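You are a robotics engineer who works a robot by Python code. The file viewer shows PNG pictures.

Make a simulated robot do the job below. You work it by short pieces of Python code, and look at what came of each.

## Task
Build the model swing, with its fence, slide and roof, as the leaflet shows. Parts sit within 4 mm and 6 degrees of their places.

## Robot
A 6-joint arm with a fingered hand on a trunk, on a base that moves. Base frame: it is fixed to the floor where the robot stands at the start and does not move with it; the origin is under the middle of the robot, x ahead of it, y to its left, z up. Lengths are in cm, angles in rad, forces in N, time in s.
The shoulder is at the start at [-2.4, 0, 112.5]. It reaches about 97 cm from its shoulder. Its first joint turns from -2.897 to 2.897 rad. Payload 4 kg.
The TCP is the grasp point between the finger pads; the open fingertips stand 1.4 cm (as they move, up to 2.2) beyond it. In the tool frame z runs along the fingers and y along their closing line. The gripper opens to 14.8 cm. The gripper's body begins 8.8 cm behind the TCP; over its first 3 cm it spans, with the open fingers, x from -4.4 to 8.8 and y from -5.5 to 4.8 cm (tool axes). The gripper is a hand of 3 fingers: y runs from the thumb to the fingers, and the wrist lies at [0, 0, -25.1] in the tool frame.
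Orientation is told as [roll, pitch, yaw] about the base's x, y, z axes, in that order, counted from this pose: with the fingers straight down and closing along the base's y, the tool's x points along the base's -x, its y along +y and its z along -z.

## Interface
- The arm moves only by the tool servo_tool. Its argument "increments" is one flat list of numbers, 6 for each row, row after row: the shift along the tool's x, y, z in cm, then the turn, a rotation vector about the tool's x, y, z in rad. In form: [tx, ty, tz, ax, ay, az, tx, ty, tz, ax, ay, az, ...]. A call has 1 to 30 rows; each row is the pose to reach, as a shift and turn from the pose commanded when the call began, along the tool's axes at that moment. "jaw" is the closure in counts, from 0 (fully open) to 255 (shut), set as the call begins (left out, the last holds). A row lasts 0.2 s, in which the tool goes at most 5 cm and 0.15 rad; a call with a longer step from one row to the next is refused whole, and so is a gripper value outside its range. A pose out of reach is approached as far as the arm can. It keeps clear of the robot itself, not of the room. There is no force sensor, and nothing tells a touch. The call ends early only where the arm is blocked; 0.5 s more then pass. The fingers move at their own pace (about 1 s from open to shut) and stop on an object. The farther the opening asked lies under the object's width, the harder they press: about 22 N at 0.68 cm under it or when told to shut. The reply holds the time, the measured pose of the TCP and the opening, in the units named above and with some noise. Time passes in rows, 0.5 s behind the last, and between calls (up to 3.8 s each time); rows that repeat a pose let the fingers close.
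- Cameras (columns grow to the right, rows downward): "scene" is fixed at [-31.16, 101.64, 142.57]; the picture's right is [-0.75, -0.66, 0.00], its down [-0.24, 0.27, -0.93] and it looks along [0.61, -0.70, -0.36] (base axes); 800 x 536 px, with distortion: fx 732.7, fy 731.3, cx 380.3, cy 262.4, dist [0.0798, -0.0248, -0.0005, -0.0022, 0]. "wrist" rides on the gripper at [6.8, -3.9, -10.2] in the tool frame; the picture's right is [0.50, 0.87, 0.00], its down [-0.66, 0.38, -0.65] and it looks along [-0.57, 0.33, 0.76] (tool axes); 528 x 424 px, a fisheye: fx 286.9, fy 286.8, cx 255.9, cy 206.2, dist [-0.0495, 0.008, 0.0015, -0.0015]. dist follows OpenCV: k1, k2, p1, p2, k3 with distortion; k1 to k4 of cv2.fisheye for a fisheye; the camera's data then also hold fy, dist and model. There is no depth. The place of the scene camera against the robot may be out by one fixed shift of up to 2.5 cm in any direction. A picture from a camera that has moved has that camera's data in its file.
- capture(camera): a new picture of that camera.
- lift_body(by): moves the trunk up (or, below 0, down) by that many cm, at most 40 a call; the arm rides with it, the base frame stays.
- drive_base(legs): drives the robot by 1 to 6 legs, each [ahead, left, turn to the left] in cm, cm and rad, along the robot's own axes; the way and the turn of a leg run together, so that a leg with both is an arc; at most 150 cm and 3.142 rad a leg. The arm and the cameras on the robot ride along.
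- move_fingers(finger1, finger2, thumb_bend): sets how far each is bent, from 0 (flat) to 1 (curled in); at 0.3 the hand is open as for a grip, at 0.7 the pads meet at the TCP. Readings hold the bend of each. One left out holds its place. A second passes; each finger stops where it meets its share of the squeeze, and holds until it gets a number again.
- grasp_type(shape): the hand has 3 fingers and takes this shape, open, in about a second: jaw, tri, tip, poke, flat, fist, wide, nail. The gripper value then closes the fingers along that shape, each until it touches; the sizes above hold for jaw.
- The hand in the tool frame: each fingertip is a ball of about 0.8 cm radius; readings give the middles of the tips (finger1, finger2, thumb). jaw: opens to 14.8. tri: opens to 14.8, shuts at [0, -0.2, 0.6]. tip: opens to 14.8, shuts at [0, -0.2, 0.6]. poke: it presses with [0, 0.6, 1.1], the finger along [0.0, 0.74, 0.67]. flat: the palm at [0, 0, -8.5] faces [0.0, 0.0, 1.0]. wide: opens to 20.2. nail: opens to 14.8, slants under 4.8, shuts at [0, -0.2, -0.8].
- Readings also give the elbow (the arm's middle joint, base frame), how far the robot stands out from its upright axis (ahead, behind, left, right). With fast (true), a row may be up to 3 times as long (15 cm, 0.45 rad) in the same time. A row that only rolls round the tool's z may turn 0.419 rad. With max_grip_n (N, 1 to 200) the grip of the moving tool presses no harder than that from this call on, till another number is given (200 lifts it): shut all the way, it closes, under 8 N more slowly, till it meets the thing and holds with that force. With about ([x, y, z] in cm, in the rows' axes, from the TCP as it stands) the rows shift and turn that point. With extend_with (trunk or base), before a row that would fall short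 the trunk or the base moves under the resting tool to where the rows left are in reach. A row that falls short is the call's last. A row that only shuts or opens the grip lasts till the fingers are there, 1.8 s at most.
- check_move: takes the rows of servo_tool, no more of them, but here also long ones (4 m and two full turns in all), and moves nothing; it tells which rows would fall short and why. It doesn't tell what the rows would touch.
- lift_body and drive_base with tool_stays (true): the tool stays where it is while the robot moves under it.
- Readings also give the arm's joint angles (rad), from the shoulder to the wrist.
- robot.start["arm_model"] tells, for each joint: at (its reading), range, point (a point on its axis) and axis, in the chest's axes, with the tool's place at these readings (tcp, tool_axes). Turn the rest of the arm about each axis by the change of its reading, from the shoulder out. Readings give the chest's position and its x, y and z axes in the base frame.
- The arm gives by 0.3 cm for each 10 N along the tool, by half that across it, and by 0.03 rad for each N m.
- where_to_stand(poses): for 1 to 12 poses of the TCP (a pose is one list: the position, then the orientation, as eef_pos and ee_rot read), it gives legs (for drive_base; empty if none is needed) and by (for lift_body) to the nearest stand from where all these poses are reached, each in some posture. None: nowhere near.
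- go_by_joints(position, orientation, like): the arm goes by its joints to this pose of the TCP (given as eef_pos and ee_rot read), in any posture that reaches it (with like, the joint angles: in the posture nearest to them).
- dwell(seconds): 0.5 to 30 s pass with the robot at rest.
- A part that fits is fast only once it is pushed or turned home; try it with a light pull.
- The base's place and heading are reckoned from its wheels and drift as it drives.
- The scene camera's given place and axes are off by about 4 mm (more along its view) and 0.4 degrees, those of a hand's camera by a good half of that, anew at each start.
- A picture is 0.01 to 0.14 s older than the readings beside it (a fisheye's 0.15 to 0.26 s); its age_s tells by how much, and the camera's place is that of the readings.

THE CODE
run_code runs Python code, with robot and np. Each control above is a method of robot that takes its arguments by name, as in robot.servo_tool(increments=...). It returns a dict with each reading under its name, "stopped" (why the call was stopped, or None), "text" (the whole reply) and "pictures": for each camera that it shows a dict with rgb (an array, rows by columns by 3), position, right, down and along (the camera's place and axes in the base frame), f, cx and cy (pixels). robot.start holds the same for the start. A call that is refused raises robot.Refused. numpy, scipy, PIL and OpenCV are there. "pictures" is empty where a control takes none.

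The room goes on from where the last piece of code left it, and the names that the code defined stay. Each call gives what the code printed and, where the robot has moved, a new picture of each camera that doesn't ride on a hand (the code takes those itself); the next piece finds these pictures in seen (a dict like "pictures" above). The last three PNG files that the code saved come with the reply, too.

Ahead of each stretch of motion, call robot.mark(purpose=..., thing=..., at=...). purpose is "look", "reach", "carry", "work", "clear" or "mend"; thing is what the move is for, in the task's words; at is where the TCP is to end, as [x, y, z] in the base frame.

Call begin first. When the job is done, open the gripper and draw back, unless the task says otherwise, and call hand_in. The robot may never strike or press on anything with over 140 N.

Request:
begin()

```text
The code runs in /workdir/runs/start0.
t: 0.0
eef_pos: [26.29, 22.4, 119.21]
ee_rot: [-0.001, 0.0, 0.0]
width: 14.77
shape: jaw
bend: [0.3, 0.3, 0.3]
fingertips: [[7.16, 4.11, 0.64], [-7.09, 4.11, 0.59], [0.0, -8.2, 0.61]]
joint angles: [-0.747, -0.145, 0.0, 1.892, -0.094, 1.297, -0.803]
elbow: [1.41, -1.07, 149.97]
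trunk travel left (down, up): [-27.5, 4.2]
robot x, y, heading: [0.26, -0.08, -0.002]
stands out: [34.5, 27.8, 33.2, 26.0]
chest position: [-5.36, -0.04, 112.86]
chest axes: [[0.9912, 0.0, -0.1322], [0.0, 1.0, 0.0], [0.1322, 0.0, 0.9912]]
at 0 s; pictures: scene
```

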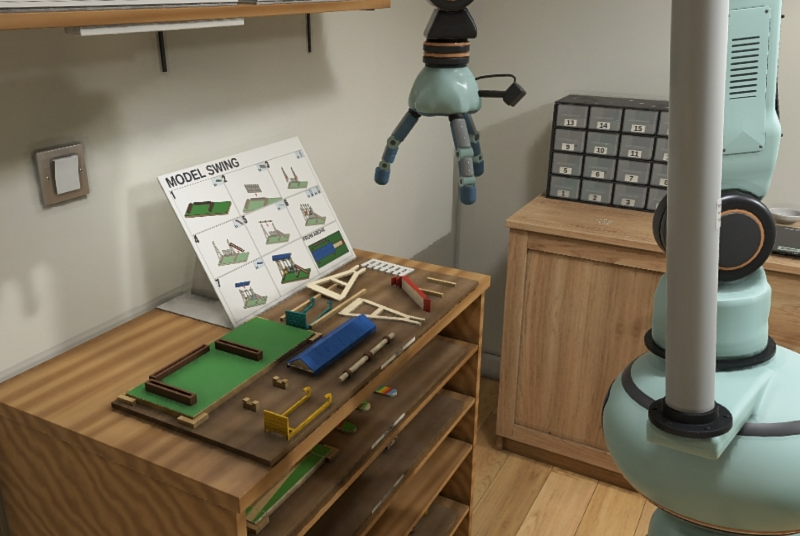

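```python
from PIL import Image
import cv2, os, json
print(robot.start.keys())
for k,v in robot.start.items():
    if k!='pictures': print(k, v)
for c,p in robot.start['pictures'].items():
    print(c, {k:v for k,v in p.items() if k!='rgb'})
r=robot.capture(camera='wrist')
print(r['text'])
p=r['pictures']['wrist']
print({k:v for k,v in p.items() if k!='rgb'})
Image.fromarray(p['rgb']).resize((1056,848),Image.LANCZOS).save('w0.png')
s=robot.start['pictures']['scene']['rgb']
Image.fromarray(s[120:480,90:510]).resize((1680,1440),Image.LANCZOS).save('s0.png')
print(os.getcwd(), os.listdir('.'))
```

```text
dict_keys(['stopped', 'text', 't', 'eef_pos', 'ee_rot', 'width', 'shape', 'bend', 'fingertips', 'joint angles', 'elbow', 'trunk travel left (down, up)', 'robot x, y, heading', 'stands out', 'chest position', 'chest axes', 'pictures', 'arm_model'])
stopped None
text t: 0.0
eef_pos: [26.29, 22.4, 119.21]
ee_rot: [-0.001, 0.0, 0.0]
width: 14.77
shape: jaw
bend: [0.3, 0.3, 0.3]
fingertips: [[7.16, 4.11, 0.64], [-7.09, 4.11, 0.59], [0.0, -8.2, 0.61]]
joint angles: [-0.747, -0.145, 0.0, 1.892, -0.094, 1.297, -0.803]
elbow: [1.41, -1.07, 149.97]
trunk travel left (down, up): [-27.5, 4.2]
robot x, y, heading: [0.26, -0.08, -0.002]
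stands out: [34.5, 27.8, 33.2, 26.0]
chest position: [-5.36, -0.04, 112.86]
chest axes: [[0.9912, 0.0, -0.1322], [0.0, 1.0, 0.0], [0.1322, 0.0, 0.9912]]
t 0.0
eef_pos [26.29, 22.4, 119.21]
ee_rot [-0.001, 0.0, 0.0]
width 14.77
shape jaw
bend [0.3, 0.3, 0.3]
fingertips [[7.16, 4.11, 0.64], [-7.09, 4.11, 0.59], [0.0, -8.2, 0.61]]
joint angles [-0.747, -0.145, 0.0, 1.892, -0.094, 1.297, -0.803]
elbow [1.41, -1.07, 149.97]
trunk travel left (down, up) [-27.5, 4.2]
robot x, y, heading [0.26, -0.08, -0.002]
stands out [34.5, 27.8, 33.2, 26.0]
chest position [-5.36, -0.04, 112.86]
chest axes [[0.9912, 0.0, -0.1322], [0.0, 1.0, 0.0], [0.1322, 0.0, 0.9912]]
arm_model {'at': [-0.74683, -0.14469, 0.0, 1.89246, -0.09355, 1.2973, -0.80303], 'range': [[-2.86234, 2.86234], [-1.46608, 2.05949], [0.0, 0.0], [0.03491, 2.56563], [-2.86234, 2.86234], [-2.00713, 2.00713], [-3.00197, 3.00197]], 'point': [[3.0, 0.0, -16.75], [3.0, 0.0, 0.0], [1.81, -1.1, 11.11], [1.8, -1.11, 37.6], [10.28, 6.74, 39.39], [27.26, 22.45, 35.25], [28.19, 22.45, 28.32]], 'axis': [[0.0, 0.0, -1.0], [-0.6793, 0.7339, 0.0], [0.0, 0.0, 0.0], [-0.6793, 0.7339, 0.0], [0.7224, 0.6687, -0.1761], [-0.6884, 0.7195, -0.0919], [0.1323, -0.0001, -0.9912]], 'slides': [False, False, False, False, False, False, False], 'tcp': [30.57, 22.45, 10.41], 'tool_axes': [[-0.9912, 0.0, -0.1323], [0.0, 1.0, -0.0001], [0.1323, -0.0001, -0.9912]]}
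scene {'position': array([-31.16, 101.64, 142.57]), 'right': array([-0.7539, -0.657 ,  0.    ]), 'down': array([-0.2388,  0.2741, -0.9316]), 'along': array([ 0.612 , -0.7024, -0.3635]), 'f': 732.7, 'cx': 380.3, 'cy': 262.4, 'fy': 731.3, 'dist': array([ 0.0798, -0.0248, -0.0005, -0.0022,  0.    ]), 'model': 'radial', 'age_s': 0.09}
wrist {'position': array([ 19.57,  18.53, 129.35]), 'right': array([-0.5014,  0.8652, -0.001 ]), 'down': array([0.6541, 0.3799, 0.654 ]), 'along': array([ 0.5663,  0.3274, -0.7564]), 'f': 286.9, 'cx': 255.9, 'cy': 206.2, 'fy': 286.8, 'dist': array([-0.0495,  0.008 ,  0.0015, -0.0015]), 'model': 'fisheye', 'age_s': 0.193}
taken
{'position': array([ 19.57,  18.53, 129.35]), 'right': array([-0.5014,  0.8652, -0.001 ]), 'down': array([0.6541, 0.3799, 0.654 ]), 'along': array([ 0.5663,  0.3274, -0.7564]), 'f': 286.9, 'cx': 255.9, 'cy': 206.2, 'fy': 286.8, 'dist': array([-0.0495,  0.008 ,  0.0015, -0.0015]), 'model': 'fisheye', 'age_s': 0.193}
/workdir/runs/start0 ['now.json', '.link', 's0.png', '.new', '.mark', '.shown', 'printed.txt', 'w0.png', 'pics']
at 0 s; pictures: w0.png, s0.png
```

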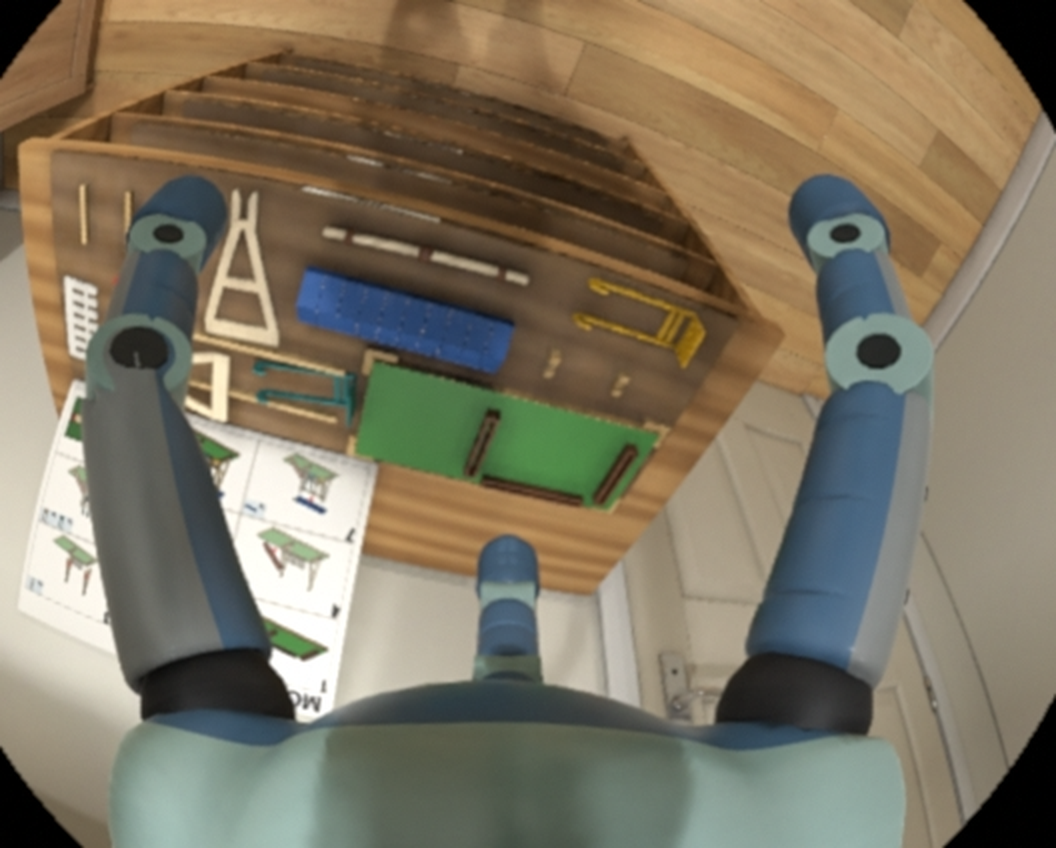

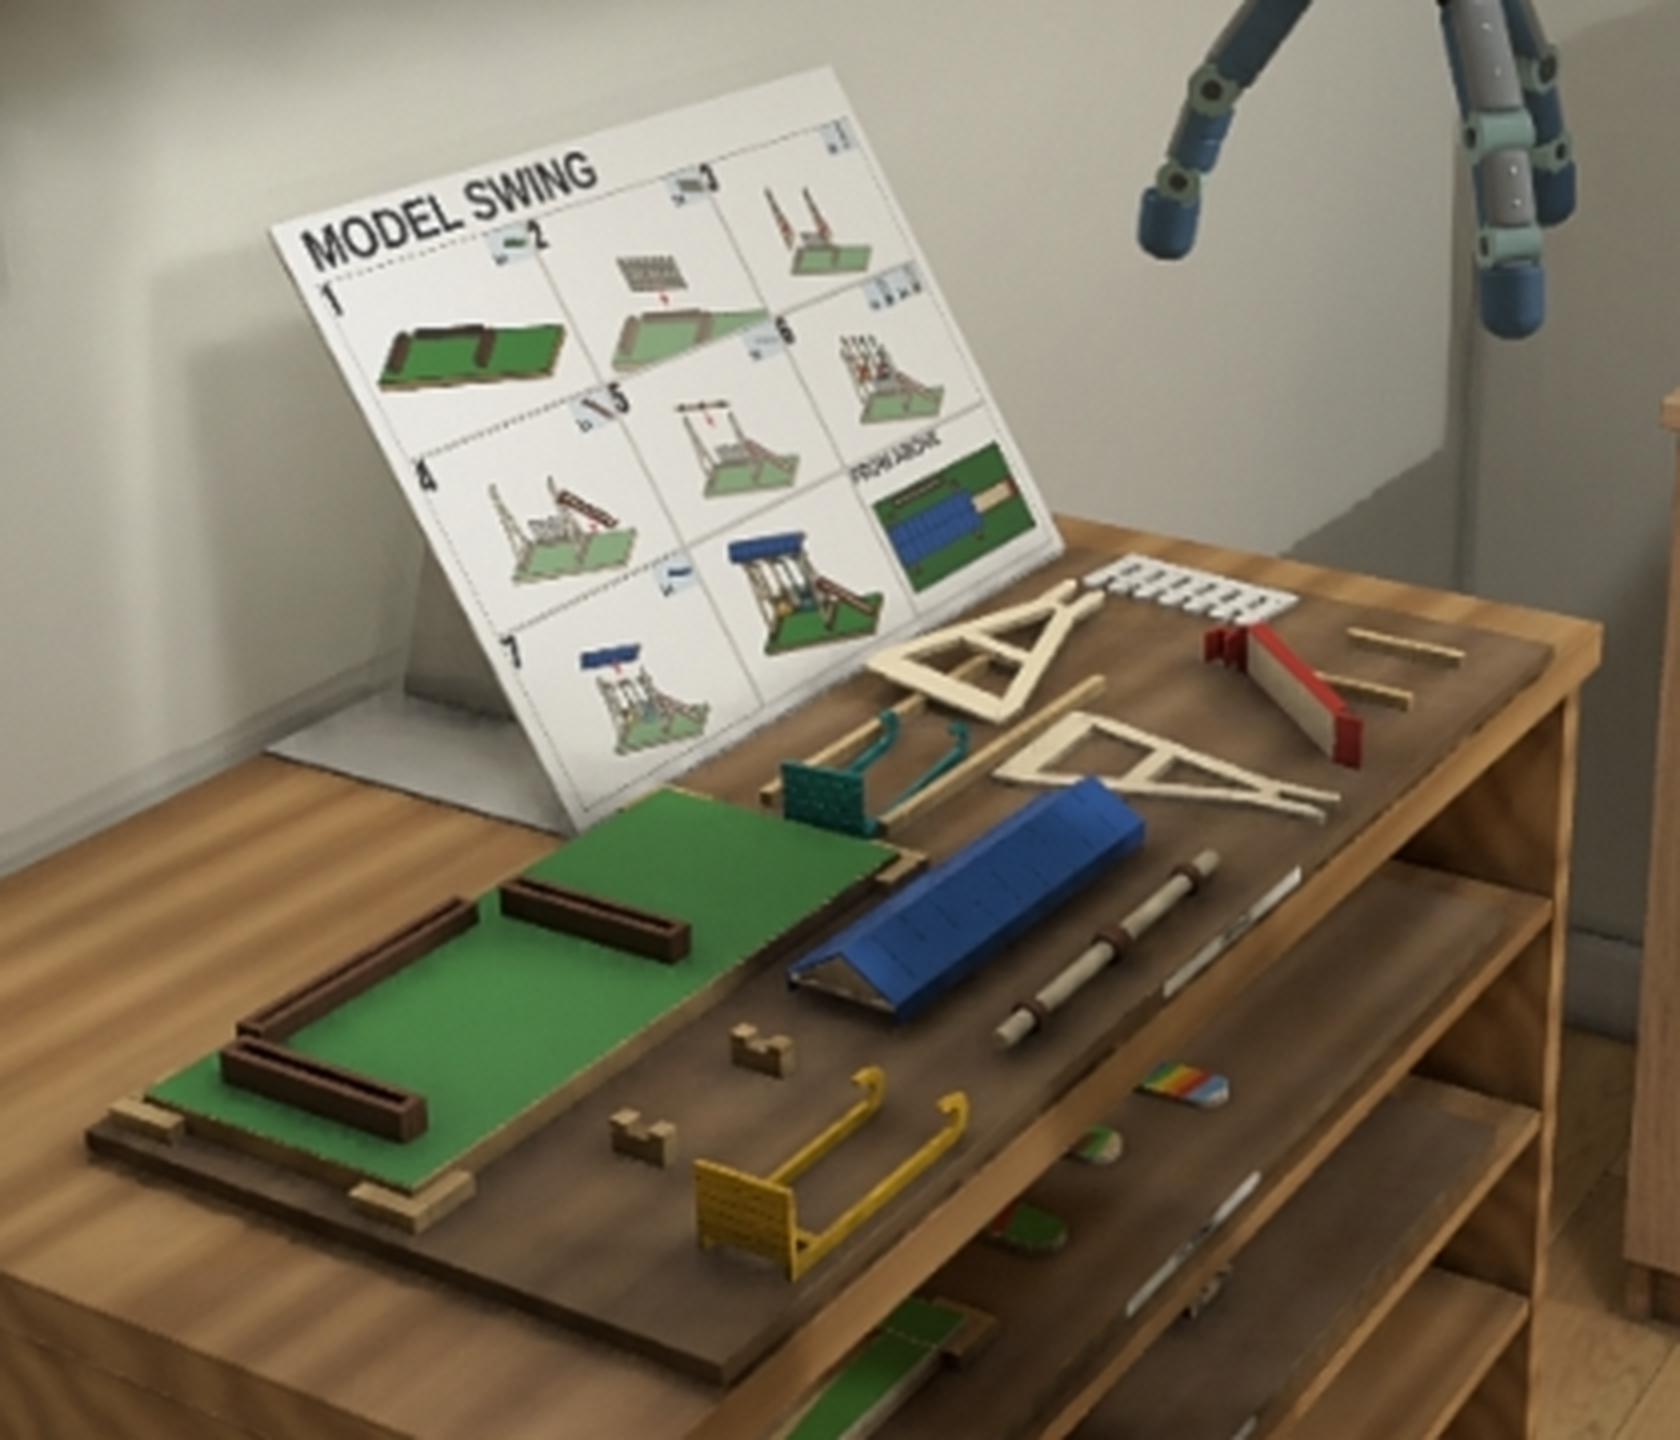

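```python
import numpy as np
from scipy.spatial.transform import Rotation as Rot
def cap(cam,n=1):
    ps=[robot.capture(camera=cam)['pictures'][cam] for i in range(n)]
    p=dict(ps[-1]); p['rgb']=np.mean([q['rgb'].astype(float) for q in ps],0)
    for k in ['position','right','down','along']:
        p[k]=np.mean([q[k] for q in ps],0)
    return p
def u8(a): return np.clip(a,0,255).astype(np.uint8)
def crop(p,x0,y0,x1,y1,s=4,fn='c.png',grid=0,gain=1.0):
    im=p['rgb'] if isinstance(p,dict) else p
    a=cv2.resize(np.float32(im[y0:y1,x0:x1])*gain,None,fx=s,fy=s,interpolation=cv2.INTER_CUBIC)
    a=np.ascontiguousarray(u8(a))
    if grid:
        for x in range((x0//grid+1)*grid,x1,grid):
            X=int((x-x0+.5)*s); cv2.line(a,(X,0),(X,8),(255,0,0),1); cv2.putText(a,str(x),(X-12,20),0,.4,(255,0,0),1)
        for y in range((y0//grid+1)*grid,y1,grid):
            Y=int((y-y0+.5)*s); cv2.line(a,(0,Y),(8,Y),(255,0,0),1); cv2.putText(a,str(y),(10,Y+4),0,.4,(255,0,0),1)
    if fn: Image.fromarray(a).save(fn)
    return a
S0=cap('scene',16)
W0=cap('wrist',16)
crop(S0,150,130,365,335,7,'a.png',10)
crop(S0,260,245,495,385,7,'b.png',10)
crop(S0,100,300,345,470,7,'c.png',10)
```

```text
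at 0 s; pictures: a.png, b.png, c.png
```

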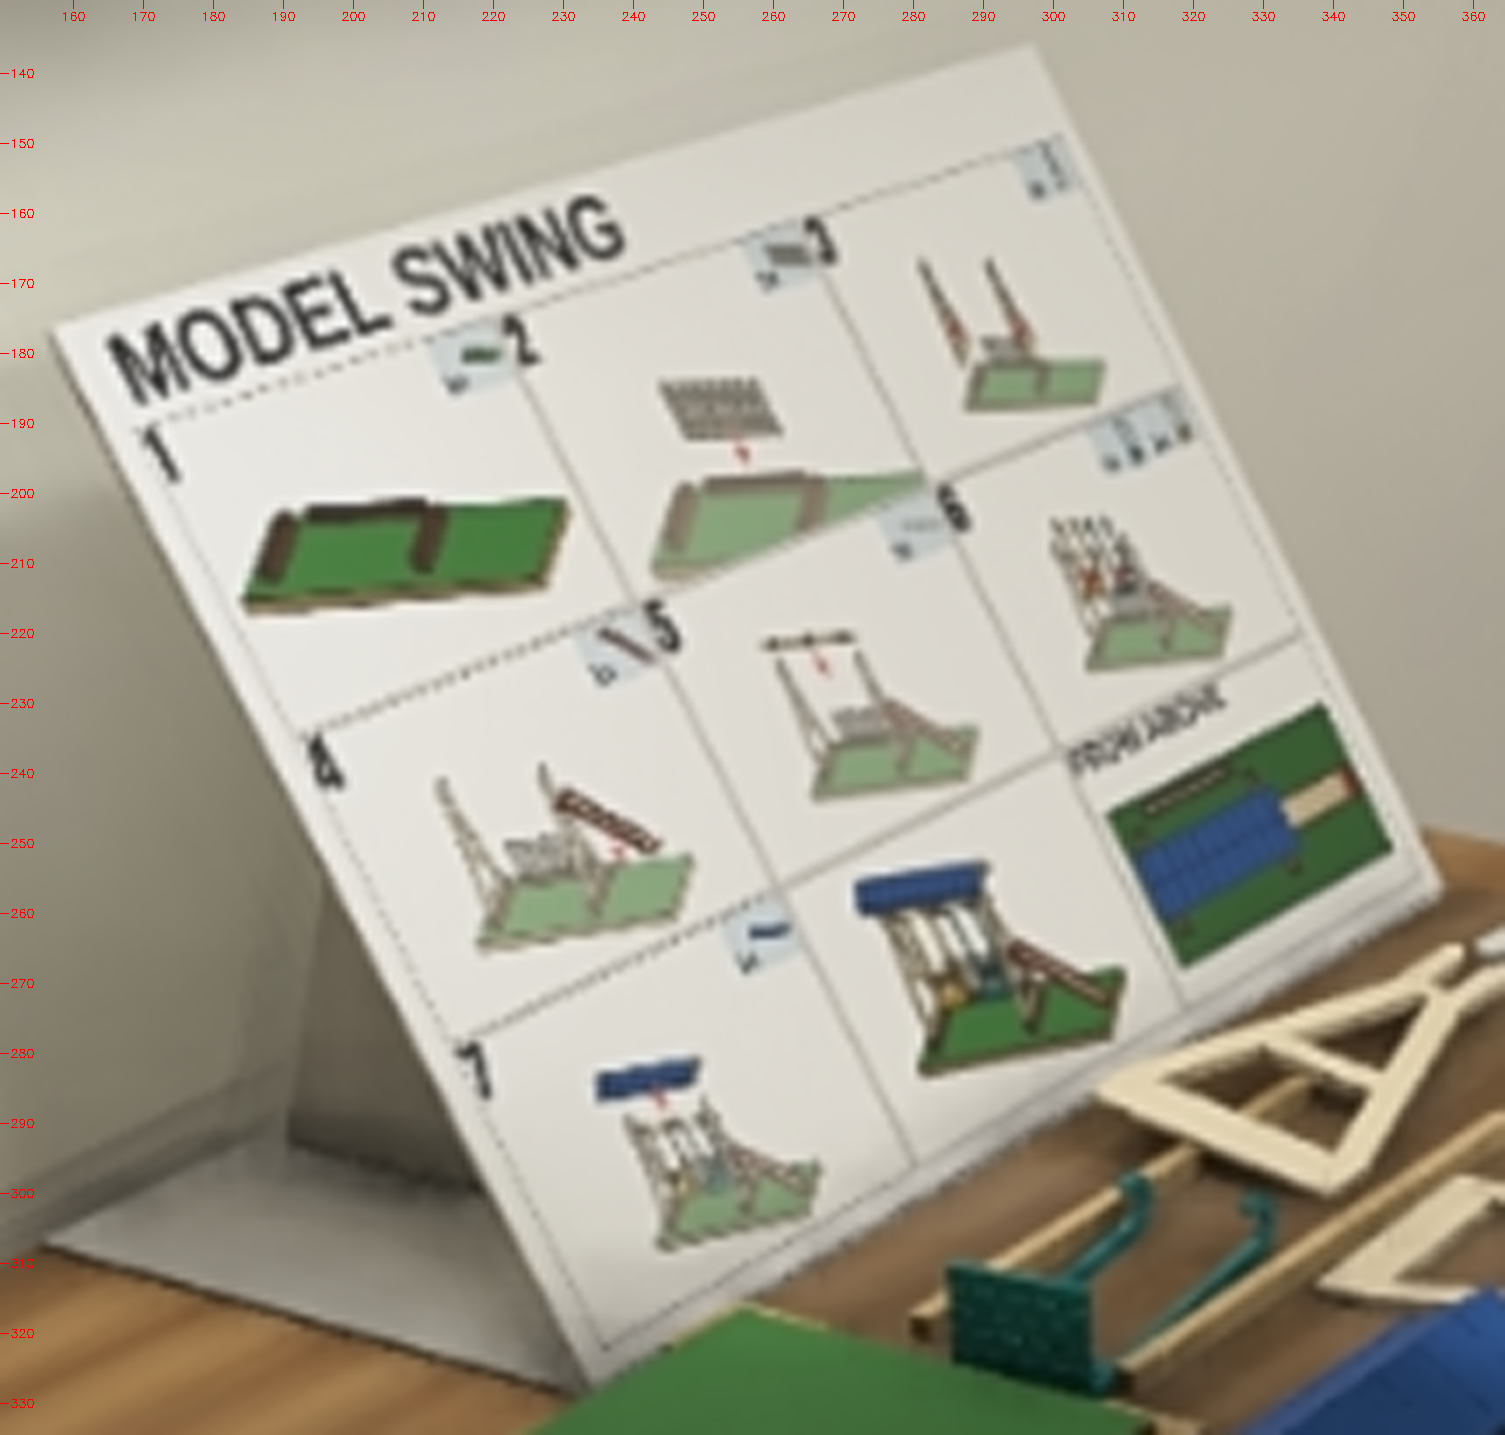

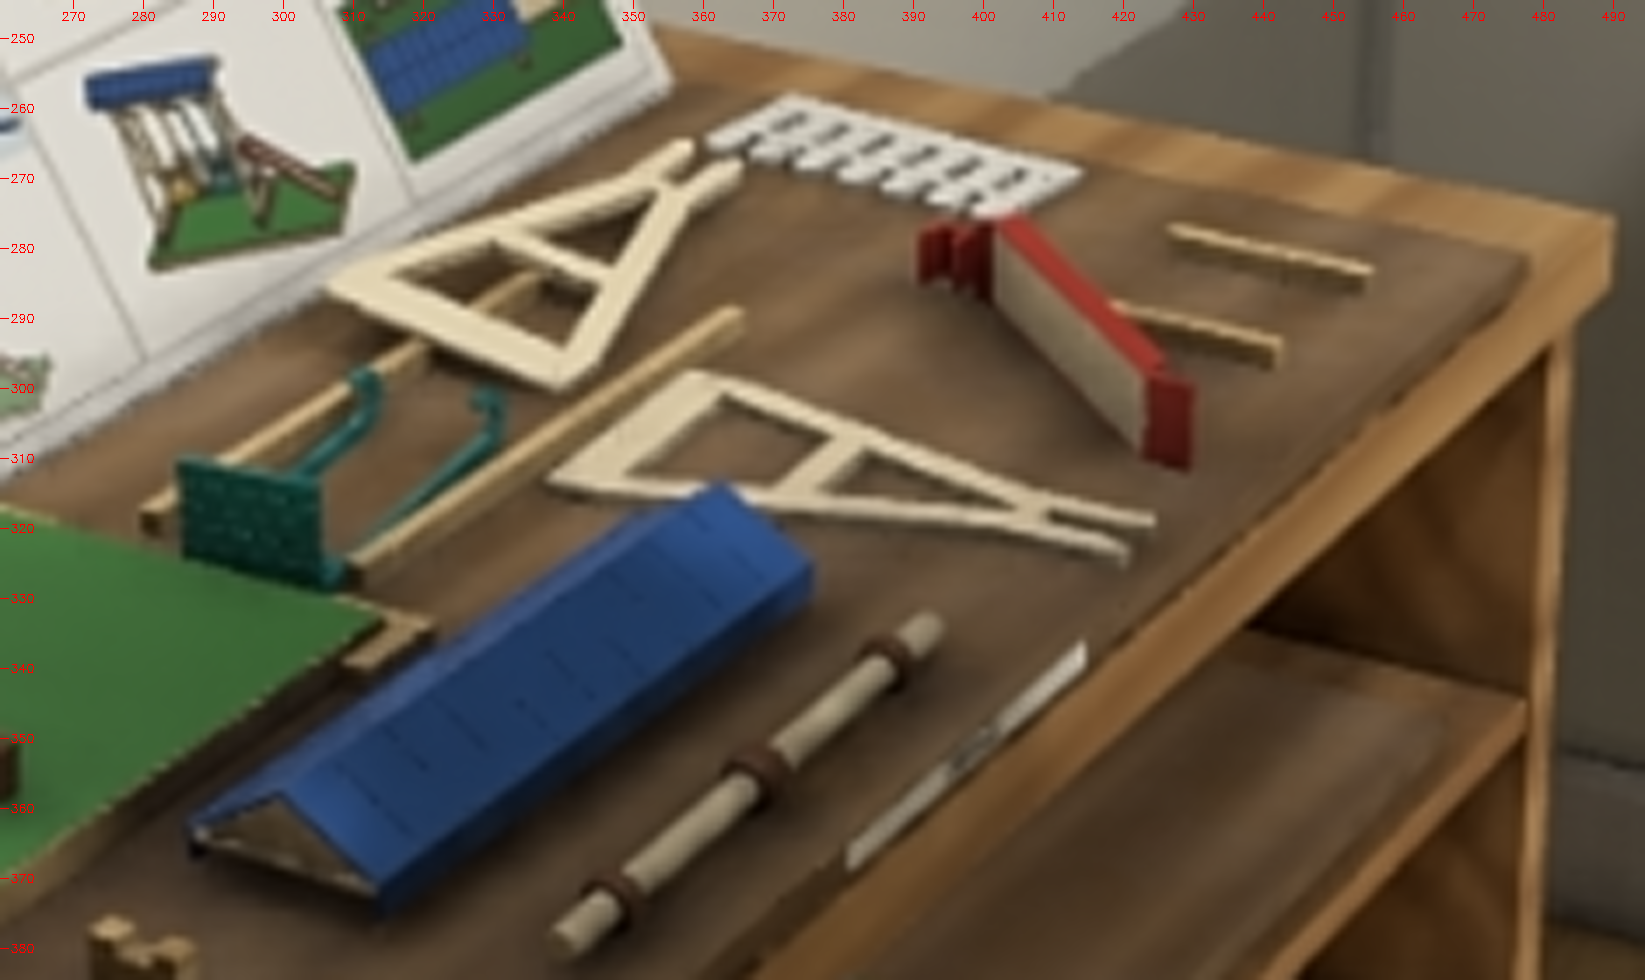

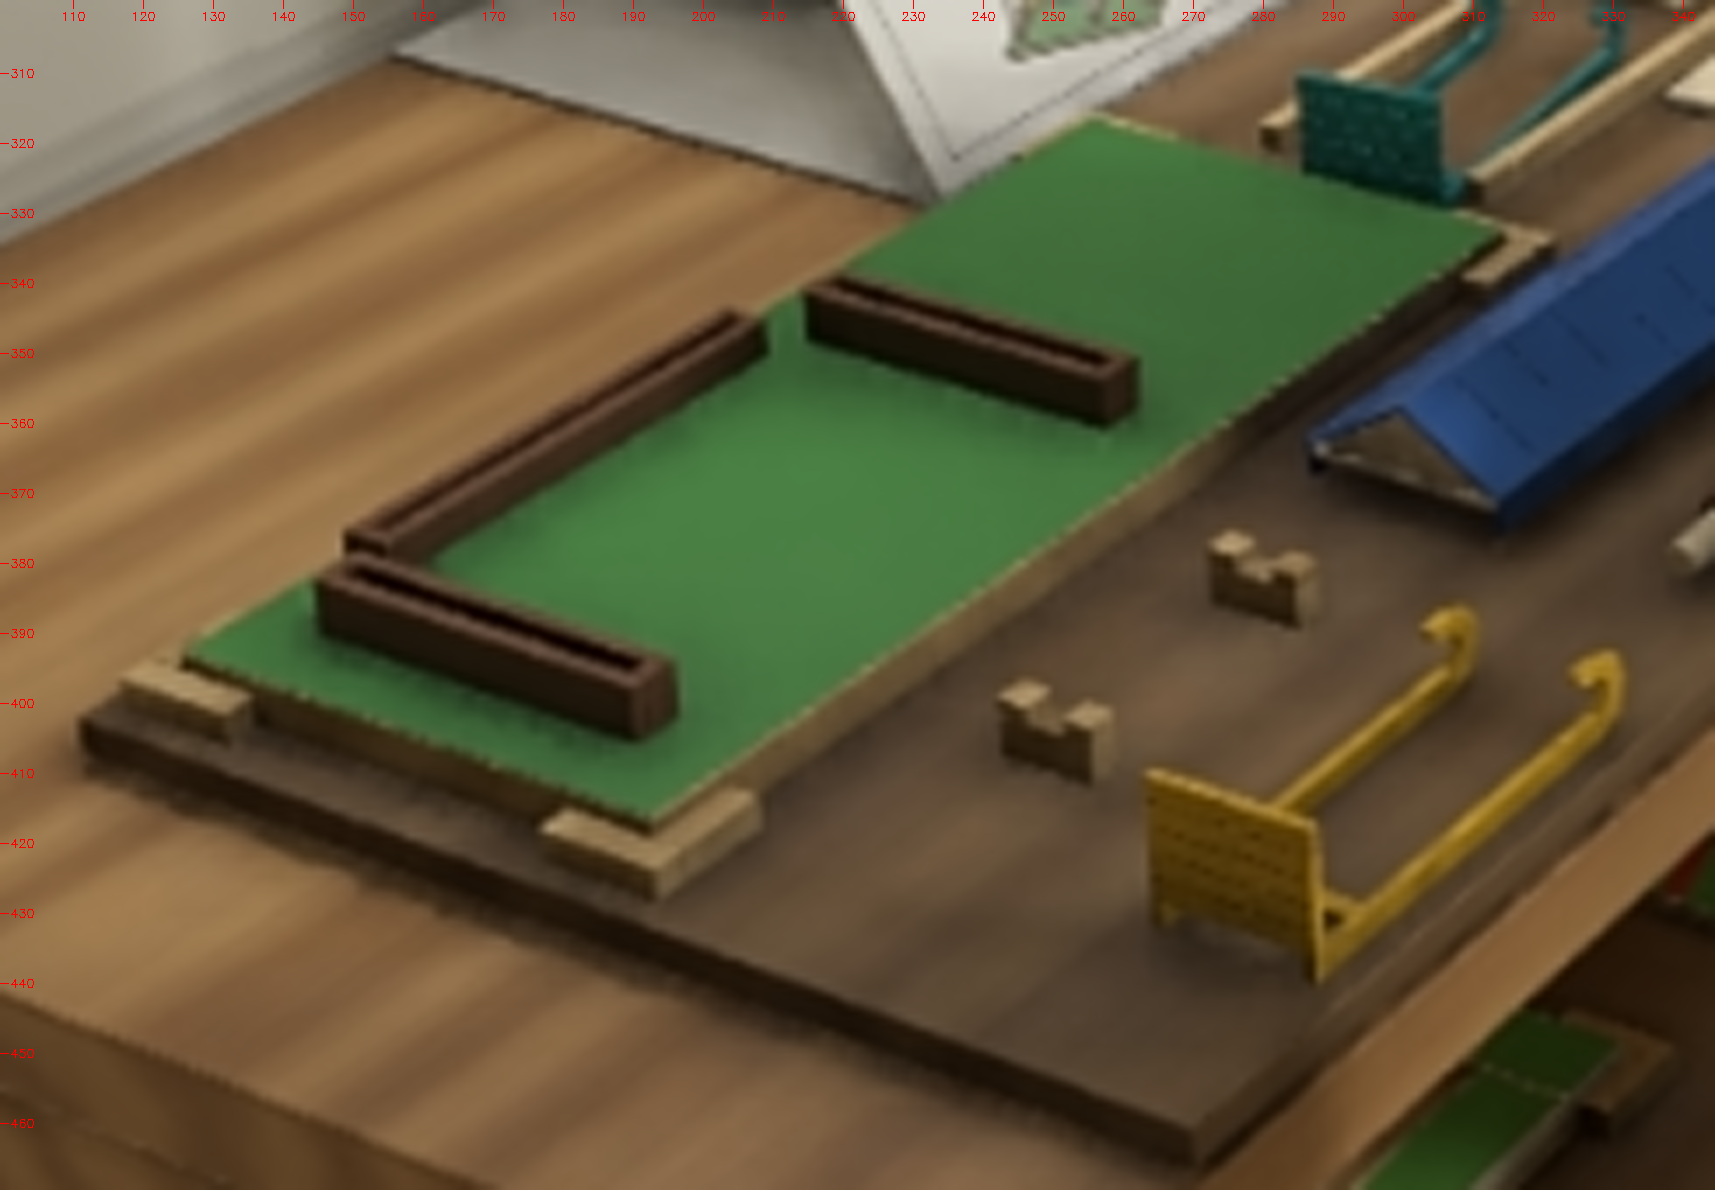

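```python
def camR(p):
    M=np.array([p['right'],p['down'],p['along']],float)
    U,_,Vt=np.linalg.svd(M); return U@Vt
def Kof(p): return np.array([[p['f'],0,p['cx']],[0,p['fy'],p['cy']],[0,0,1.]])
def proj(p,X):
    X=np.asarray(X,float); sh=X.shape[:-1]; X=X.reshape(-1,3)
    c=(X-p['position'])@camR(p).T
    d=p['dist']
    if p['model']=='fisheye':
        r=np.hypot(c[:,0],c[:,1]); th=np.arctan2(r,c[:,2])
        td=th*(1+d[0]*th**2+d[1]*th**4+d[2]*th**6+d[3]*th**8)
        k=td/np.maximum(r,1e-9); x=c[:,0]*k; y=c[:,1]*k
    else:
        a=c[:,0]/c[:,2]; b=c[:,1]/c[:,2]; r2=a*a+b*b
        k=1+d[0]*r2+d[1]*r2**2+d[4]*r2**3
        x=a*k+2*d[2]*a*b+d[3]*(r2+2*a*a); y=b*k+d[2]*(r2+2*b*b)+2*d[3]*a*b
    return np.stack([p['f']*x+p['cx'],p['fy']*y+p['cy']],-1).reshape(sh+(2,))
def ray(p,uv):
    uv=np.asarray(uv,float); sh=uv.shape[:-1]; uv=uv.reshape(-1,2); d=p['dist']
    if p['model']=='fisheye':
        x=(uv[:,0]-p['cx'])/p['f']; y=(uv[:,1]-p['cy'])/p['fy']; td=np.hypot(x,y); th=td.copy()
        for i in range(12):
            f=th*(1+d[0]*th**2+d[1]*th**4+d[2]*th**6+d[3]*th**8)-td
            th-=f/(1+3*d[0]*th**2+5*d[1]*th**4+7*d[2]*th**6+9*d[3]*th**8)
        k=np.sin(th)/np.maximum(td,1e-9); c=np.stack([x*k,y*k,np.cos(th)],-1)
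    else:
        n=cv2.undistortPoints(uv.reshape(-1,1,2),Kof(p),np.array(d,float)).reshape(-1,2)
        c=np.c_[n,np.ones(len(n))]; c/=np.linalg.norm(c,axis=1)[:,None]
    return (c@camR(p)).reshape(sh+(3,))
def onz(p,uv,z):
    r=ray(p,uv); t=(z-p['position'][2])/r[...,2]
    return p['position']+r*t[...,None]
def tri(*obs):
    A=np.zeros((3,3)); b=np.zeros(3)
    for p,uv in obs:
        r=ray(p,uv); M=np.eye(3)-np.outer(r,r); A+=M; b+=M@p['position']
    X=np.linalg.solve(A,b)
    return X,[np.round(proj(p,X)-uv,1) for p,uv in obs]
np.set_printoptions(precision=3,suppress=True,linewidth=150)
crop(W0,0,50,200,250,7,'a.png',10)
crop(W0,160,90,400,310,7,'b.png',10)
```

```text
at 0 s; pictures: a.png, b.png
```

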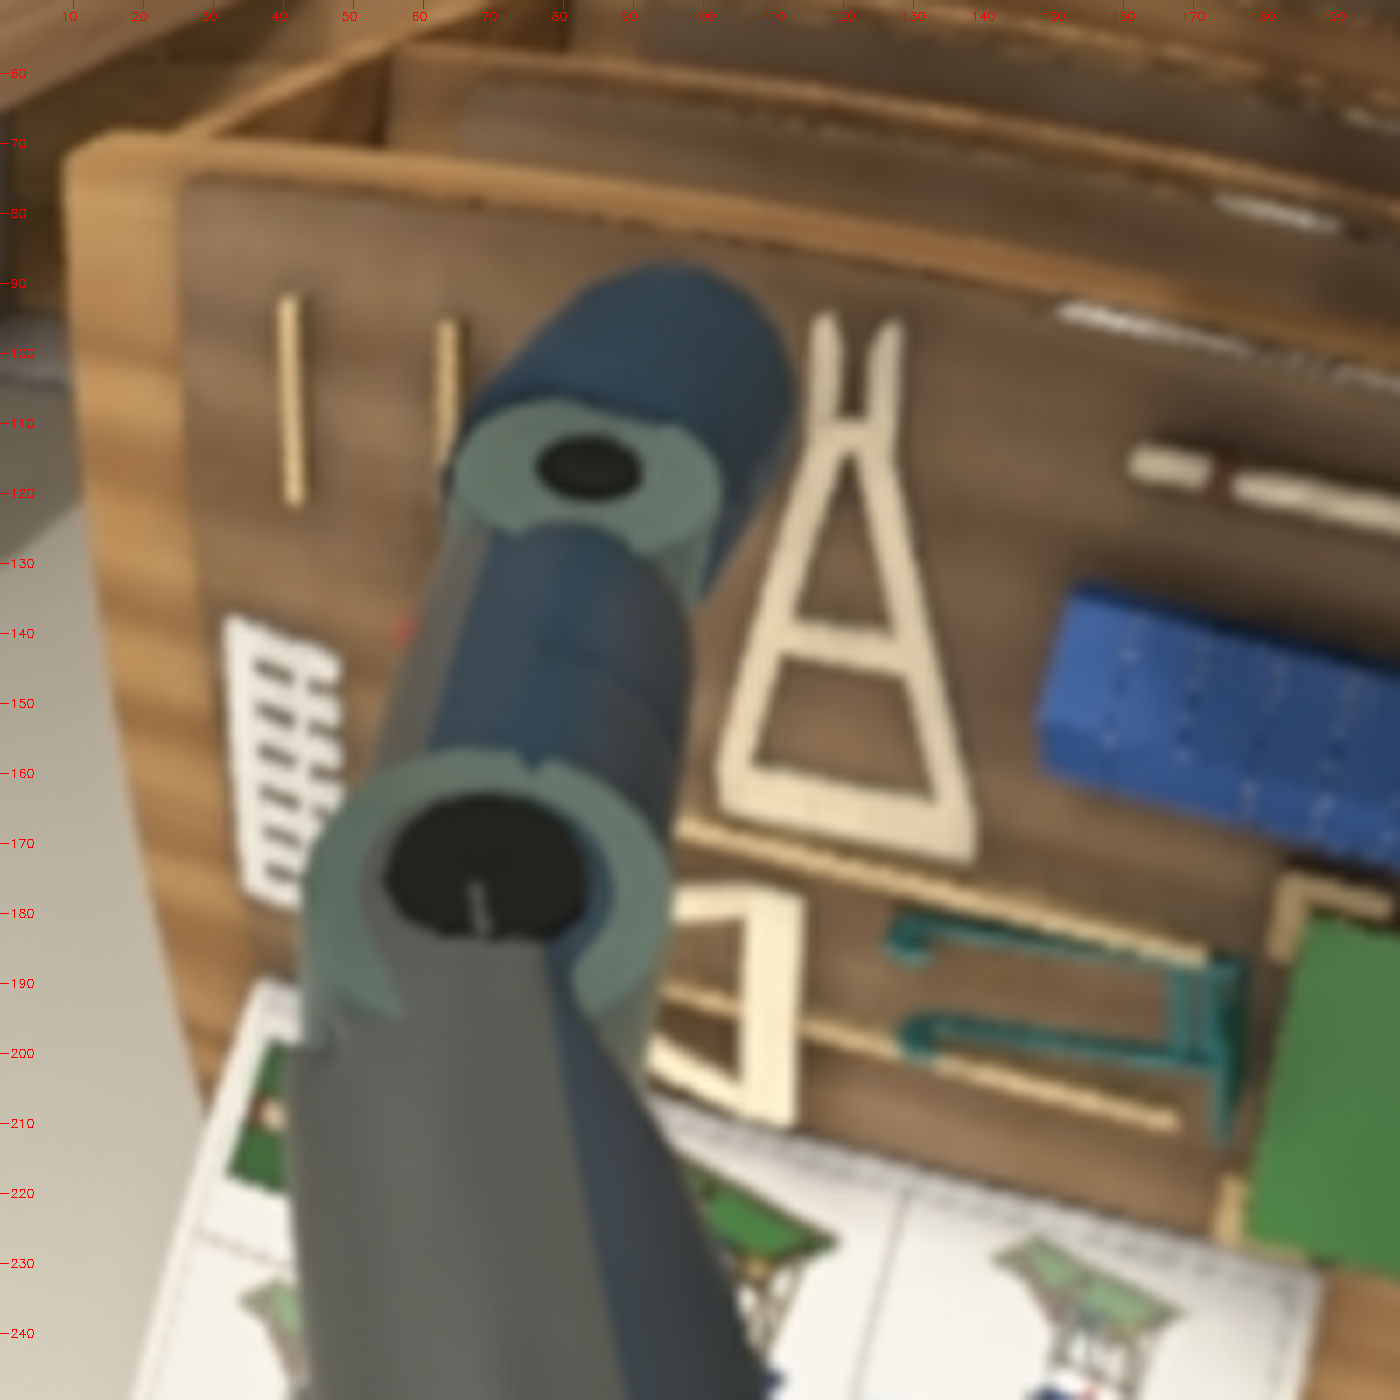

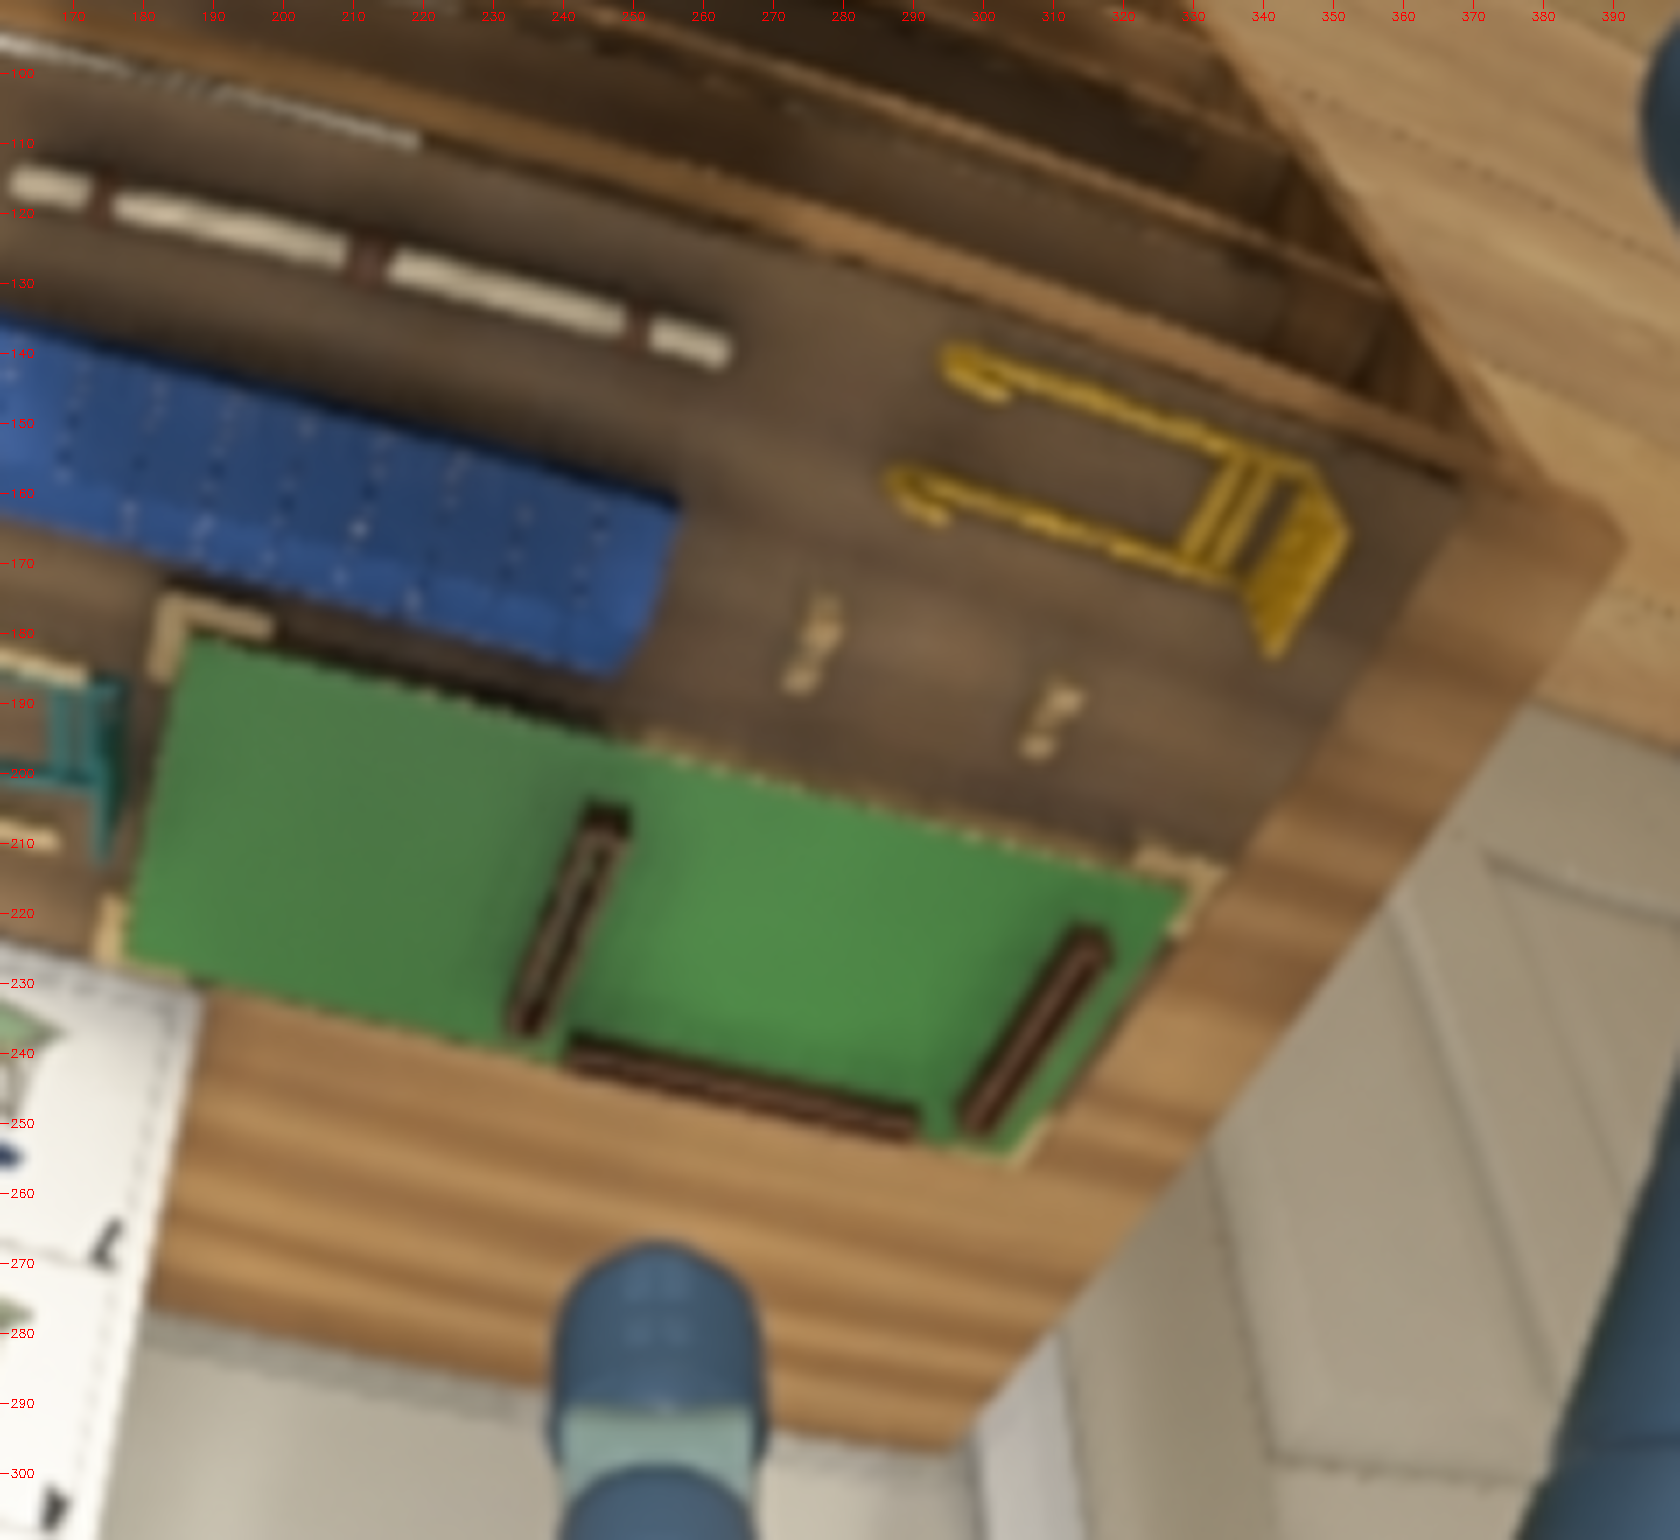

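```python
def cp(x0,y0,s): return lambda X,Y: np.array([x0+X/s-.5,y0+Y/s-.5])
sb=cp(260,245,7); sc=cp(100,300,7); wa=cp(0,50,7); wb=cp(160,90,7)
pairs={'g near-left':(sc(652,825),wb(1188,890)),'g far-left':(sc(183,655),wb(1012,1157)),'g far-right':(sc(1095,118),wb(124,955)),'g near-right':(sc(1506,233),wb(188,630)),
'mat near-left':(sc(1197,1135),wb(1460,487)),'mat near right':(sb(1528,257),wa(182,182)),
'A1 bl':(sb(545,478),wa(975,860)),'A1 br':(sb(690,370),wa(720,805)),'fence c':(sb(1084,172),wa(225,615)),'fence c2':(sb(790,94),wa(243,893)),
'beam e1':(sb(565,938),wb(730,352)),'beam e2':(sb(935,625),wb(10,180)),'table':(sb(1613,217),wa(65,160)),'A2 b1':(sb(562,388),wa(803,897)),'A2 b2':(sb(325,288),wa(795,1127)),
'rail':(sb(1370,268),wa(289,296)),'rail2':(sb(1172,229),wa(294,503))}
for k,(a,b) in pairs.items(): print(k,*tri((S0,a),(W0,b)))
```

```text
g near-left [46.785 52.454 85.197] [array([-2.2, -2.1]), array([ 0.2, -2. ])]
g far-left [59.409 55.052 85.437] [array([-2.3, -2.7]), array([ 0.2, -2.1])]
g far-right [66.002 25.177 84.997] [array([-1.9, -2.1]), array([ 0.2, -2.3])]
g near-right [53.434 22.509 84.629] [array([-1.8, -1.4]), array([ 0.1, -2. ])]
mat near-left [31.959 50.982 83.83 ] [array([-0.9, -0.6]), array([ 0. , -0.7])]
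mat near right [ 48.115 -21.205  81.766] [array([0.3, 0.1]), array([0.1, 0.3])]
A1 bl [57.198 12.966 83.912] [array([-1.6, -1.3]), array([ 0.1, -1.9])]
A1 br [59.663  4.537 83.49 ] [array([-1.4, -1. ]), array([ 0.1, -1.6])]
fence c [ 62.301 -16.736  82.335] [array([-1.1, -0.6]), array([-0. , -1.1])]
fence c2 [ 73.471 -15.059  82.883] [array([-1.7, -1.5]), array([ 0.1, -2.1])]
beam e1 [38.732 31.182 84.815] [array([-1.5, -0.9]), array([ 0.1, -1.5])]
beam e2 [43.345 13.076 84.024] [array([-1.4, -0.7]), array([ 0. , -1.5])]
table [ 49.747 -28.564  80.374] [array([0.4, 0. ]), array([0.1, 0.3])]
A2 b1 [61.414  8.011 83.676] [array([-1.7, -1.4]), array([ 0.1, -2.1])]
A2 b2 [68.951  9.99  85.451] [array([-2.2, -2.3]), array([ 0.3, -2.8])]
rail [ 49.539 -14.72   83.085] [array([-0.1, -0. ]), array([-0. , -0.1])]
rail2 [ 56.293 -13.504  82.989] [array([-1. , -0.5]), array([-0. , -1.1])]
at 0 s; pictures: none, as the robot has not moved
```

```python
R0=np.diag([-1.,1,-1])
def Rof(rpy): return Rot.from_euler('xyz',rpy).as_matrix()@R0
def rpyof(R): return Rot.from_matrix(R@R0.T).as_euler('xyz')
st=robot.start
Rt=Rof(st['ee_rot']); tips=np.array(st['eef_pos'])+np.array(st['fingertips'])@Rt.T
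print(tips, proj(S0,tips), proj(W0,tips))
a=crop(S0,360,0,540,215,7,None,10)
for u in proj(S0,tips): cv2.circle(a,(int((u[0]-360+.5)*7),int((u[1]+.5)*7)),3,(255,0,0),-1)
Image.fromarray(a).save('a.png')
a=crop(W0,0,0,528,424,3,None,20)
for u in proj(W0,tips): cv2.circle(a,(int((u[0]+.5)*3),int((u[1]+.5)*3)),3,(255,0,0),-1)
Image.fromarray(a).save('b.png')
crop(S0,0,0,800,536,2,'c.png',20)
```

```text
[[ 19.13   26.509 118.566]
 [ 33.38   26.509 118.616]
 [ 26.29   14.199 118.608]] [[471.277 181.105]
 [385.352 163.107]
 [478.843 155.405]] [[417.068 108.87 ]
 [255.738 282.069]
 [ 95.064 109.464]]
at 0 s; pictures: a.png, b.png, c.png
```

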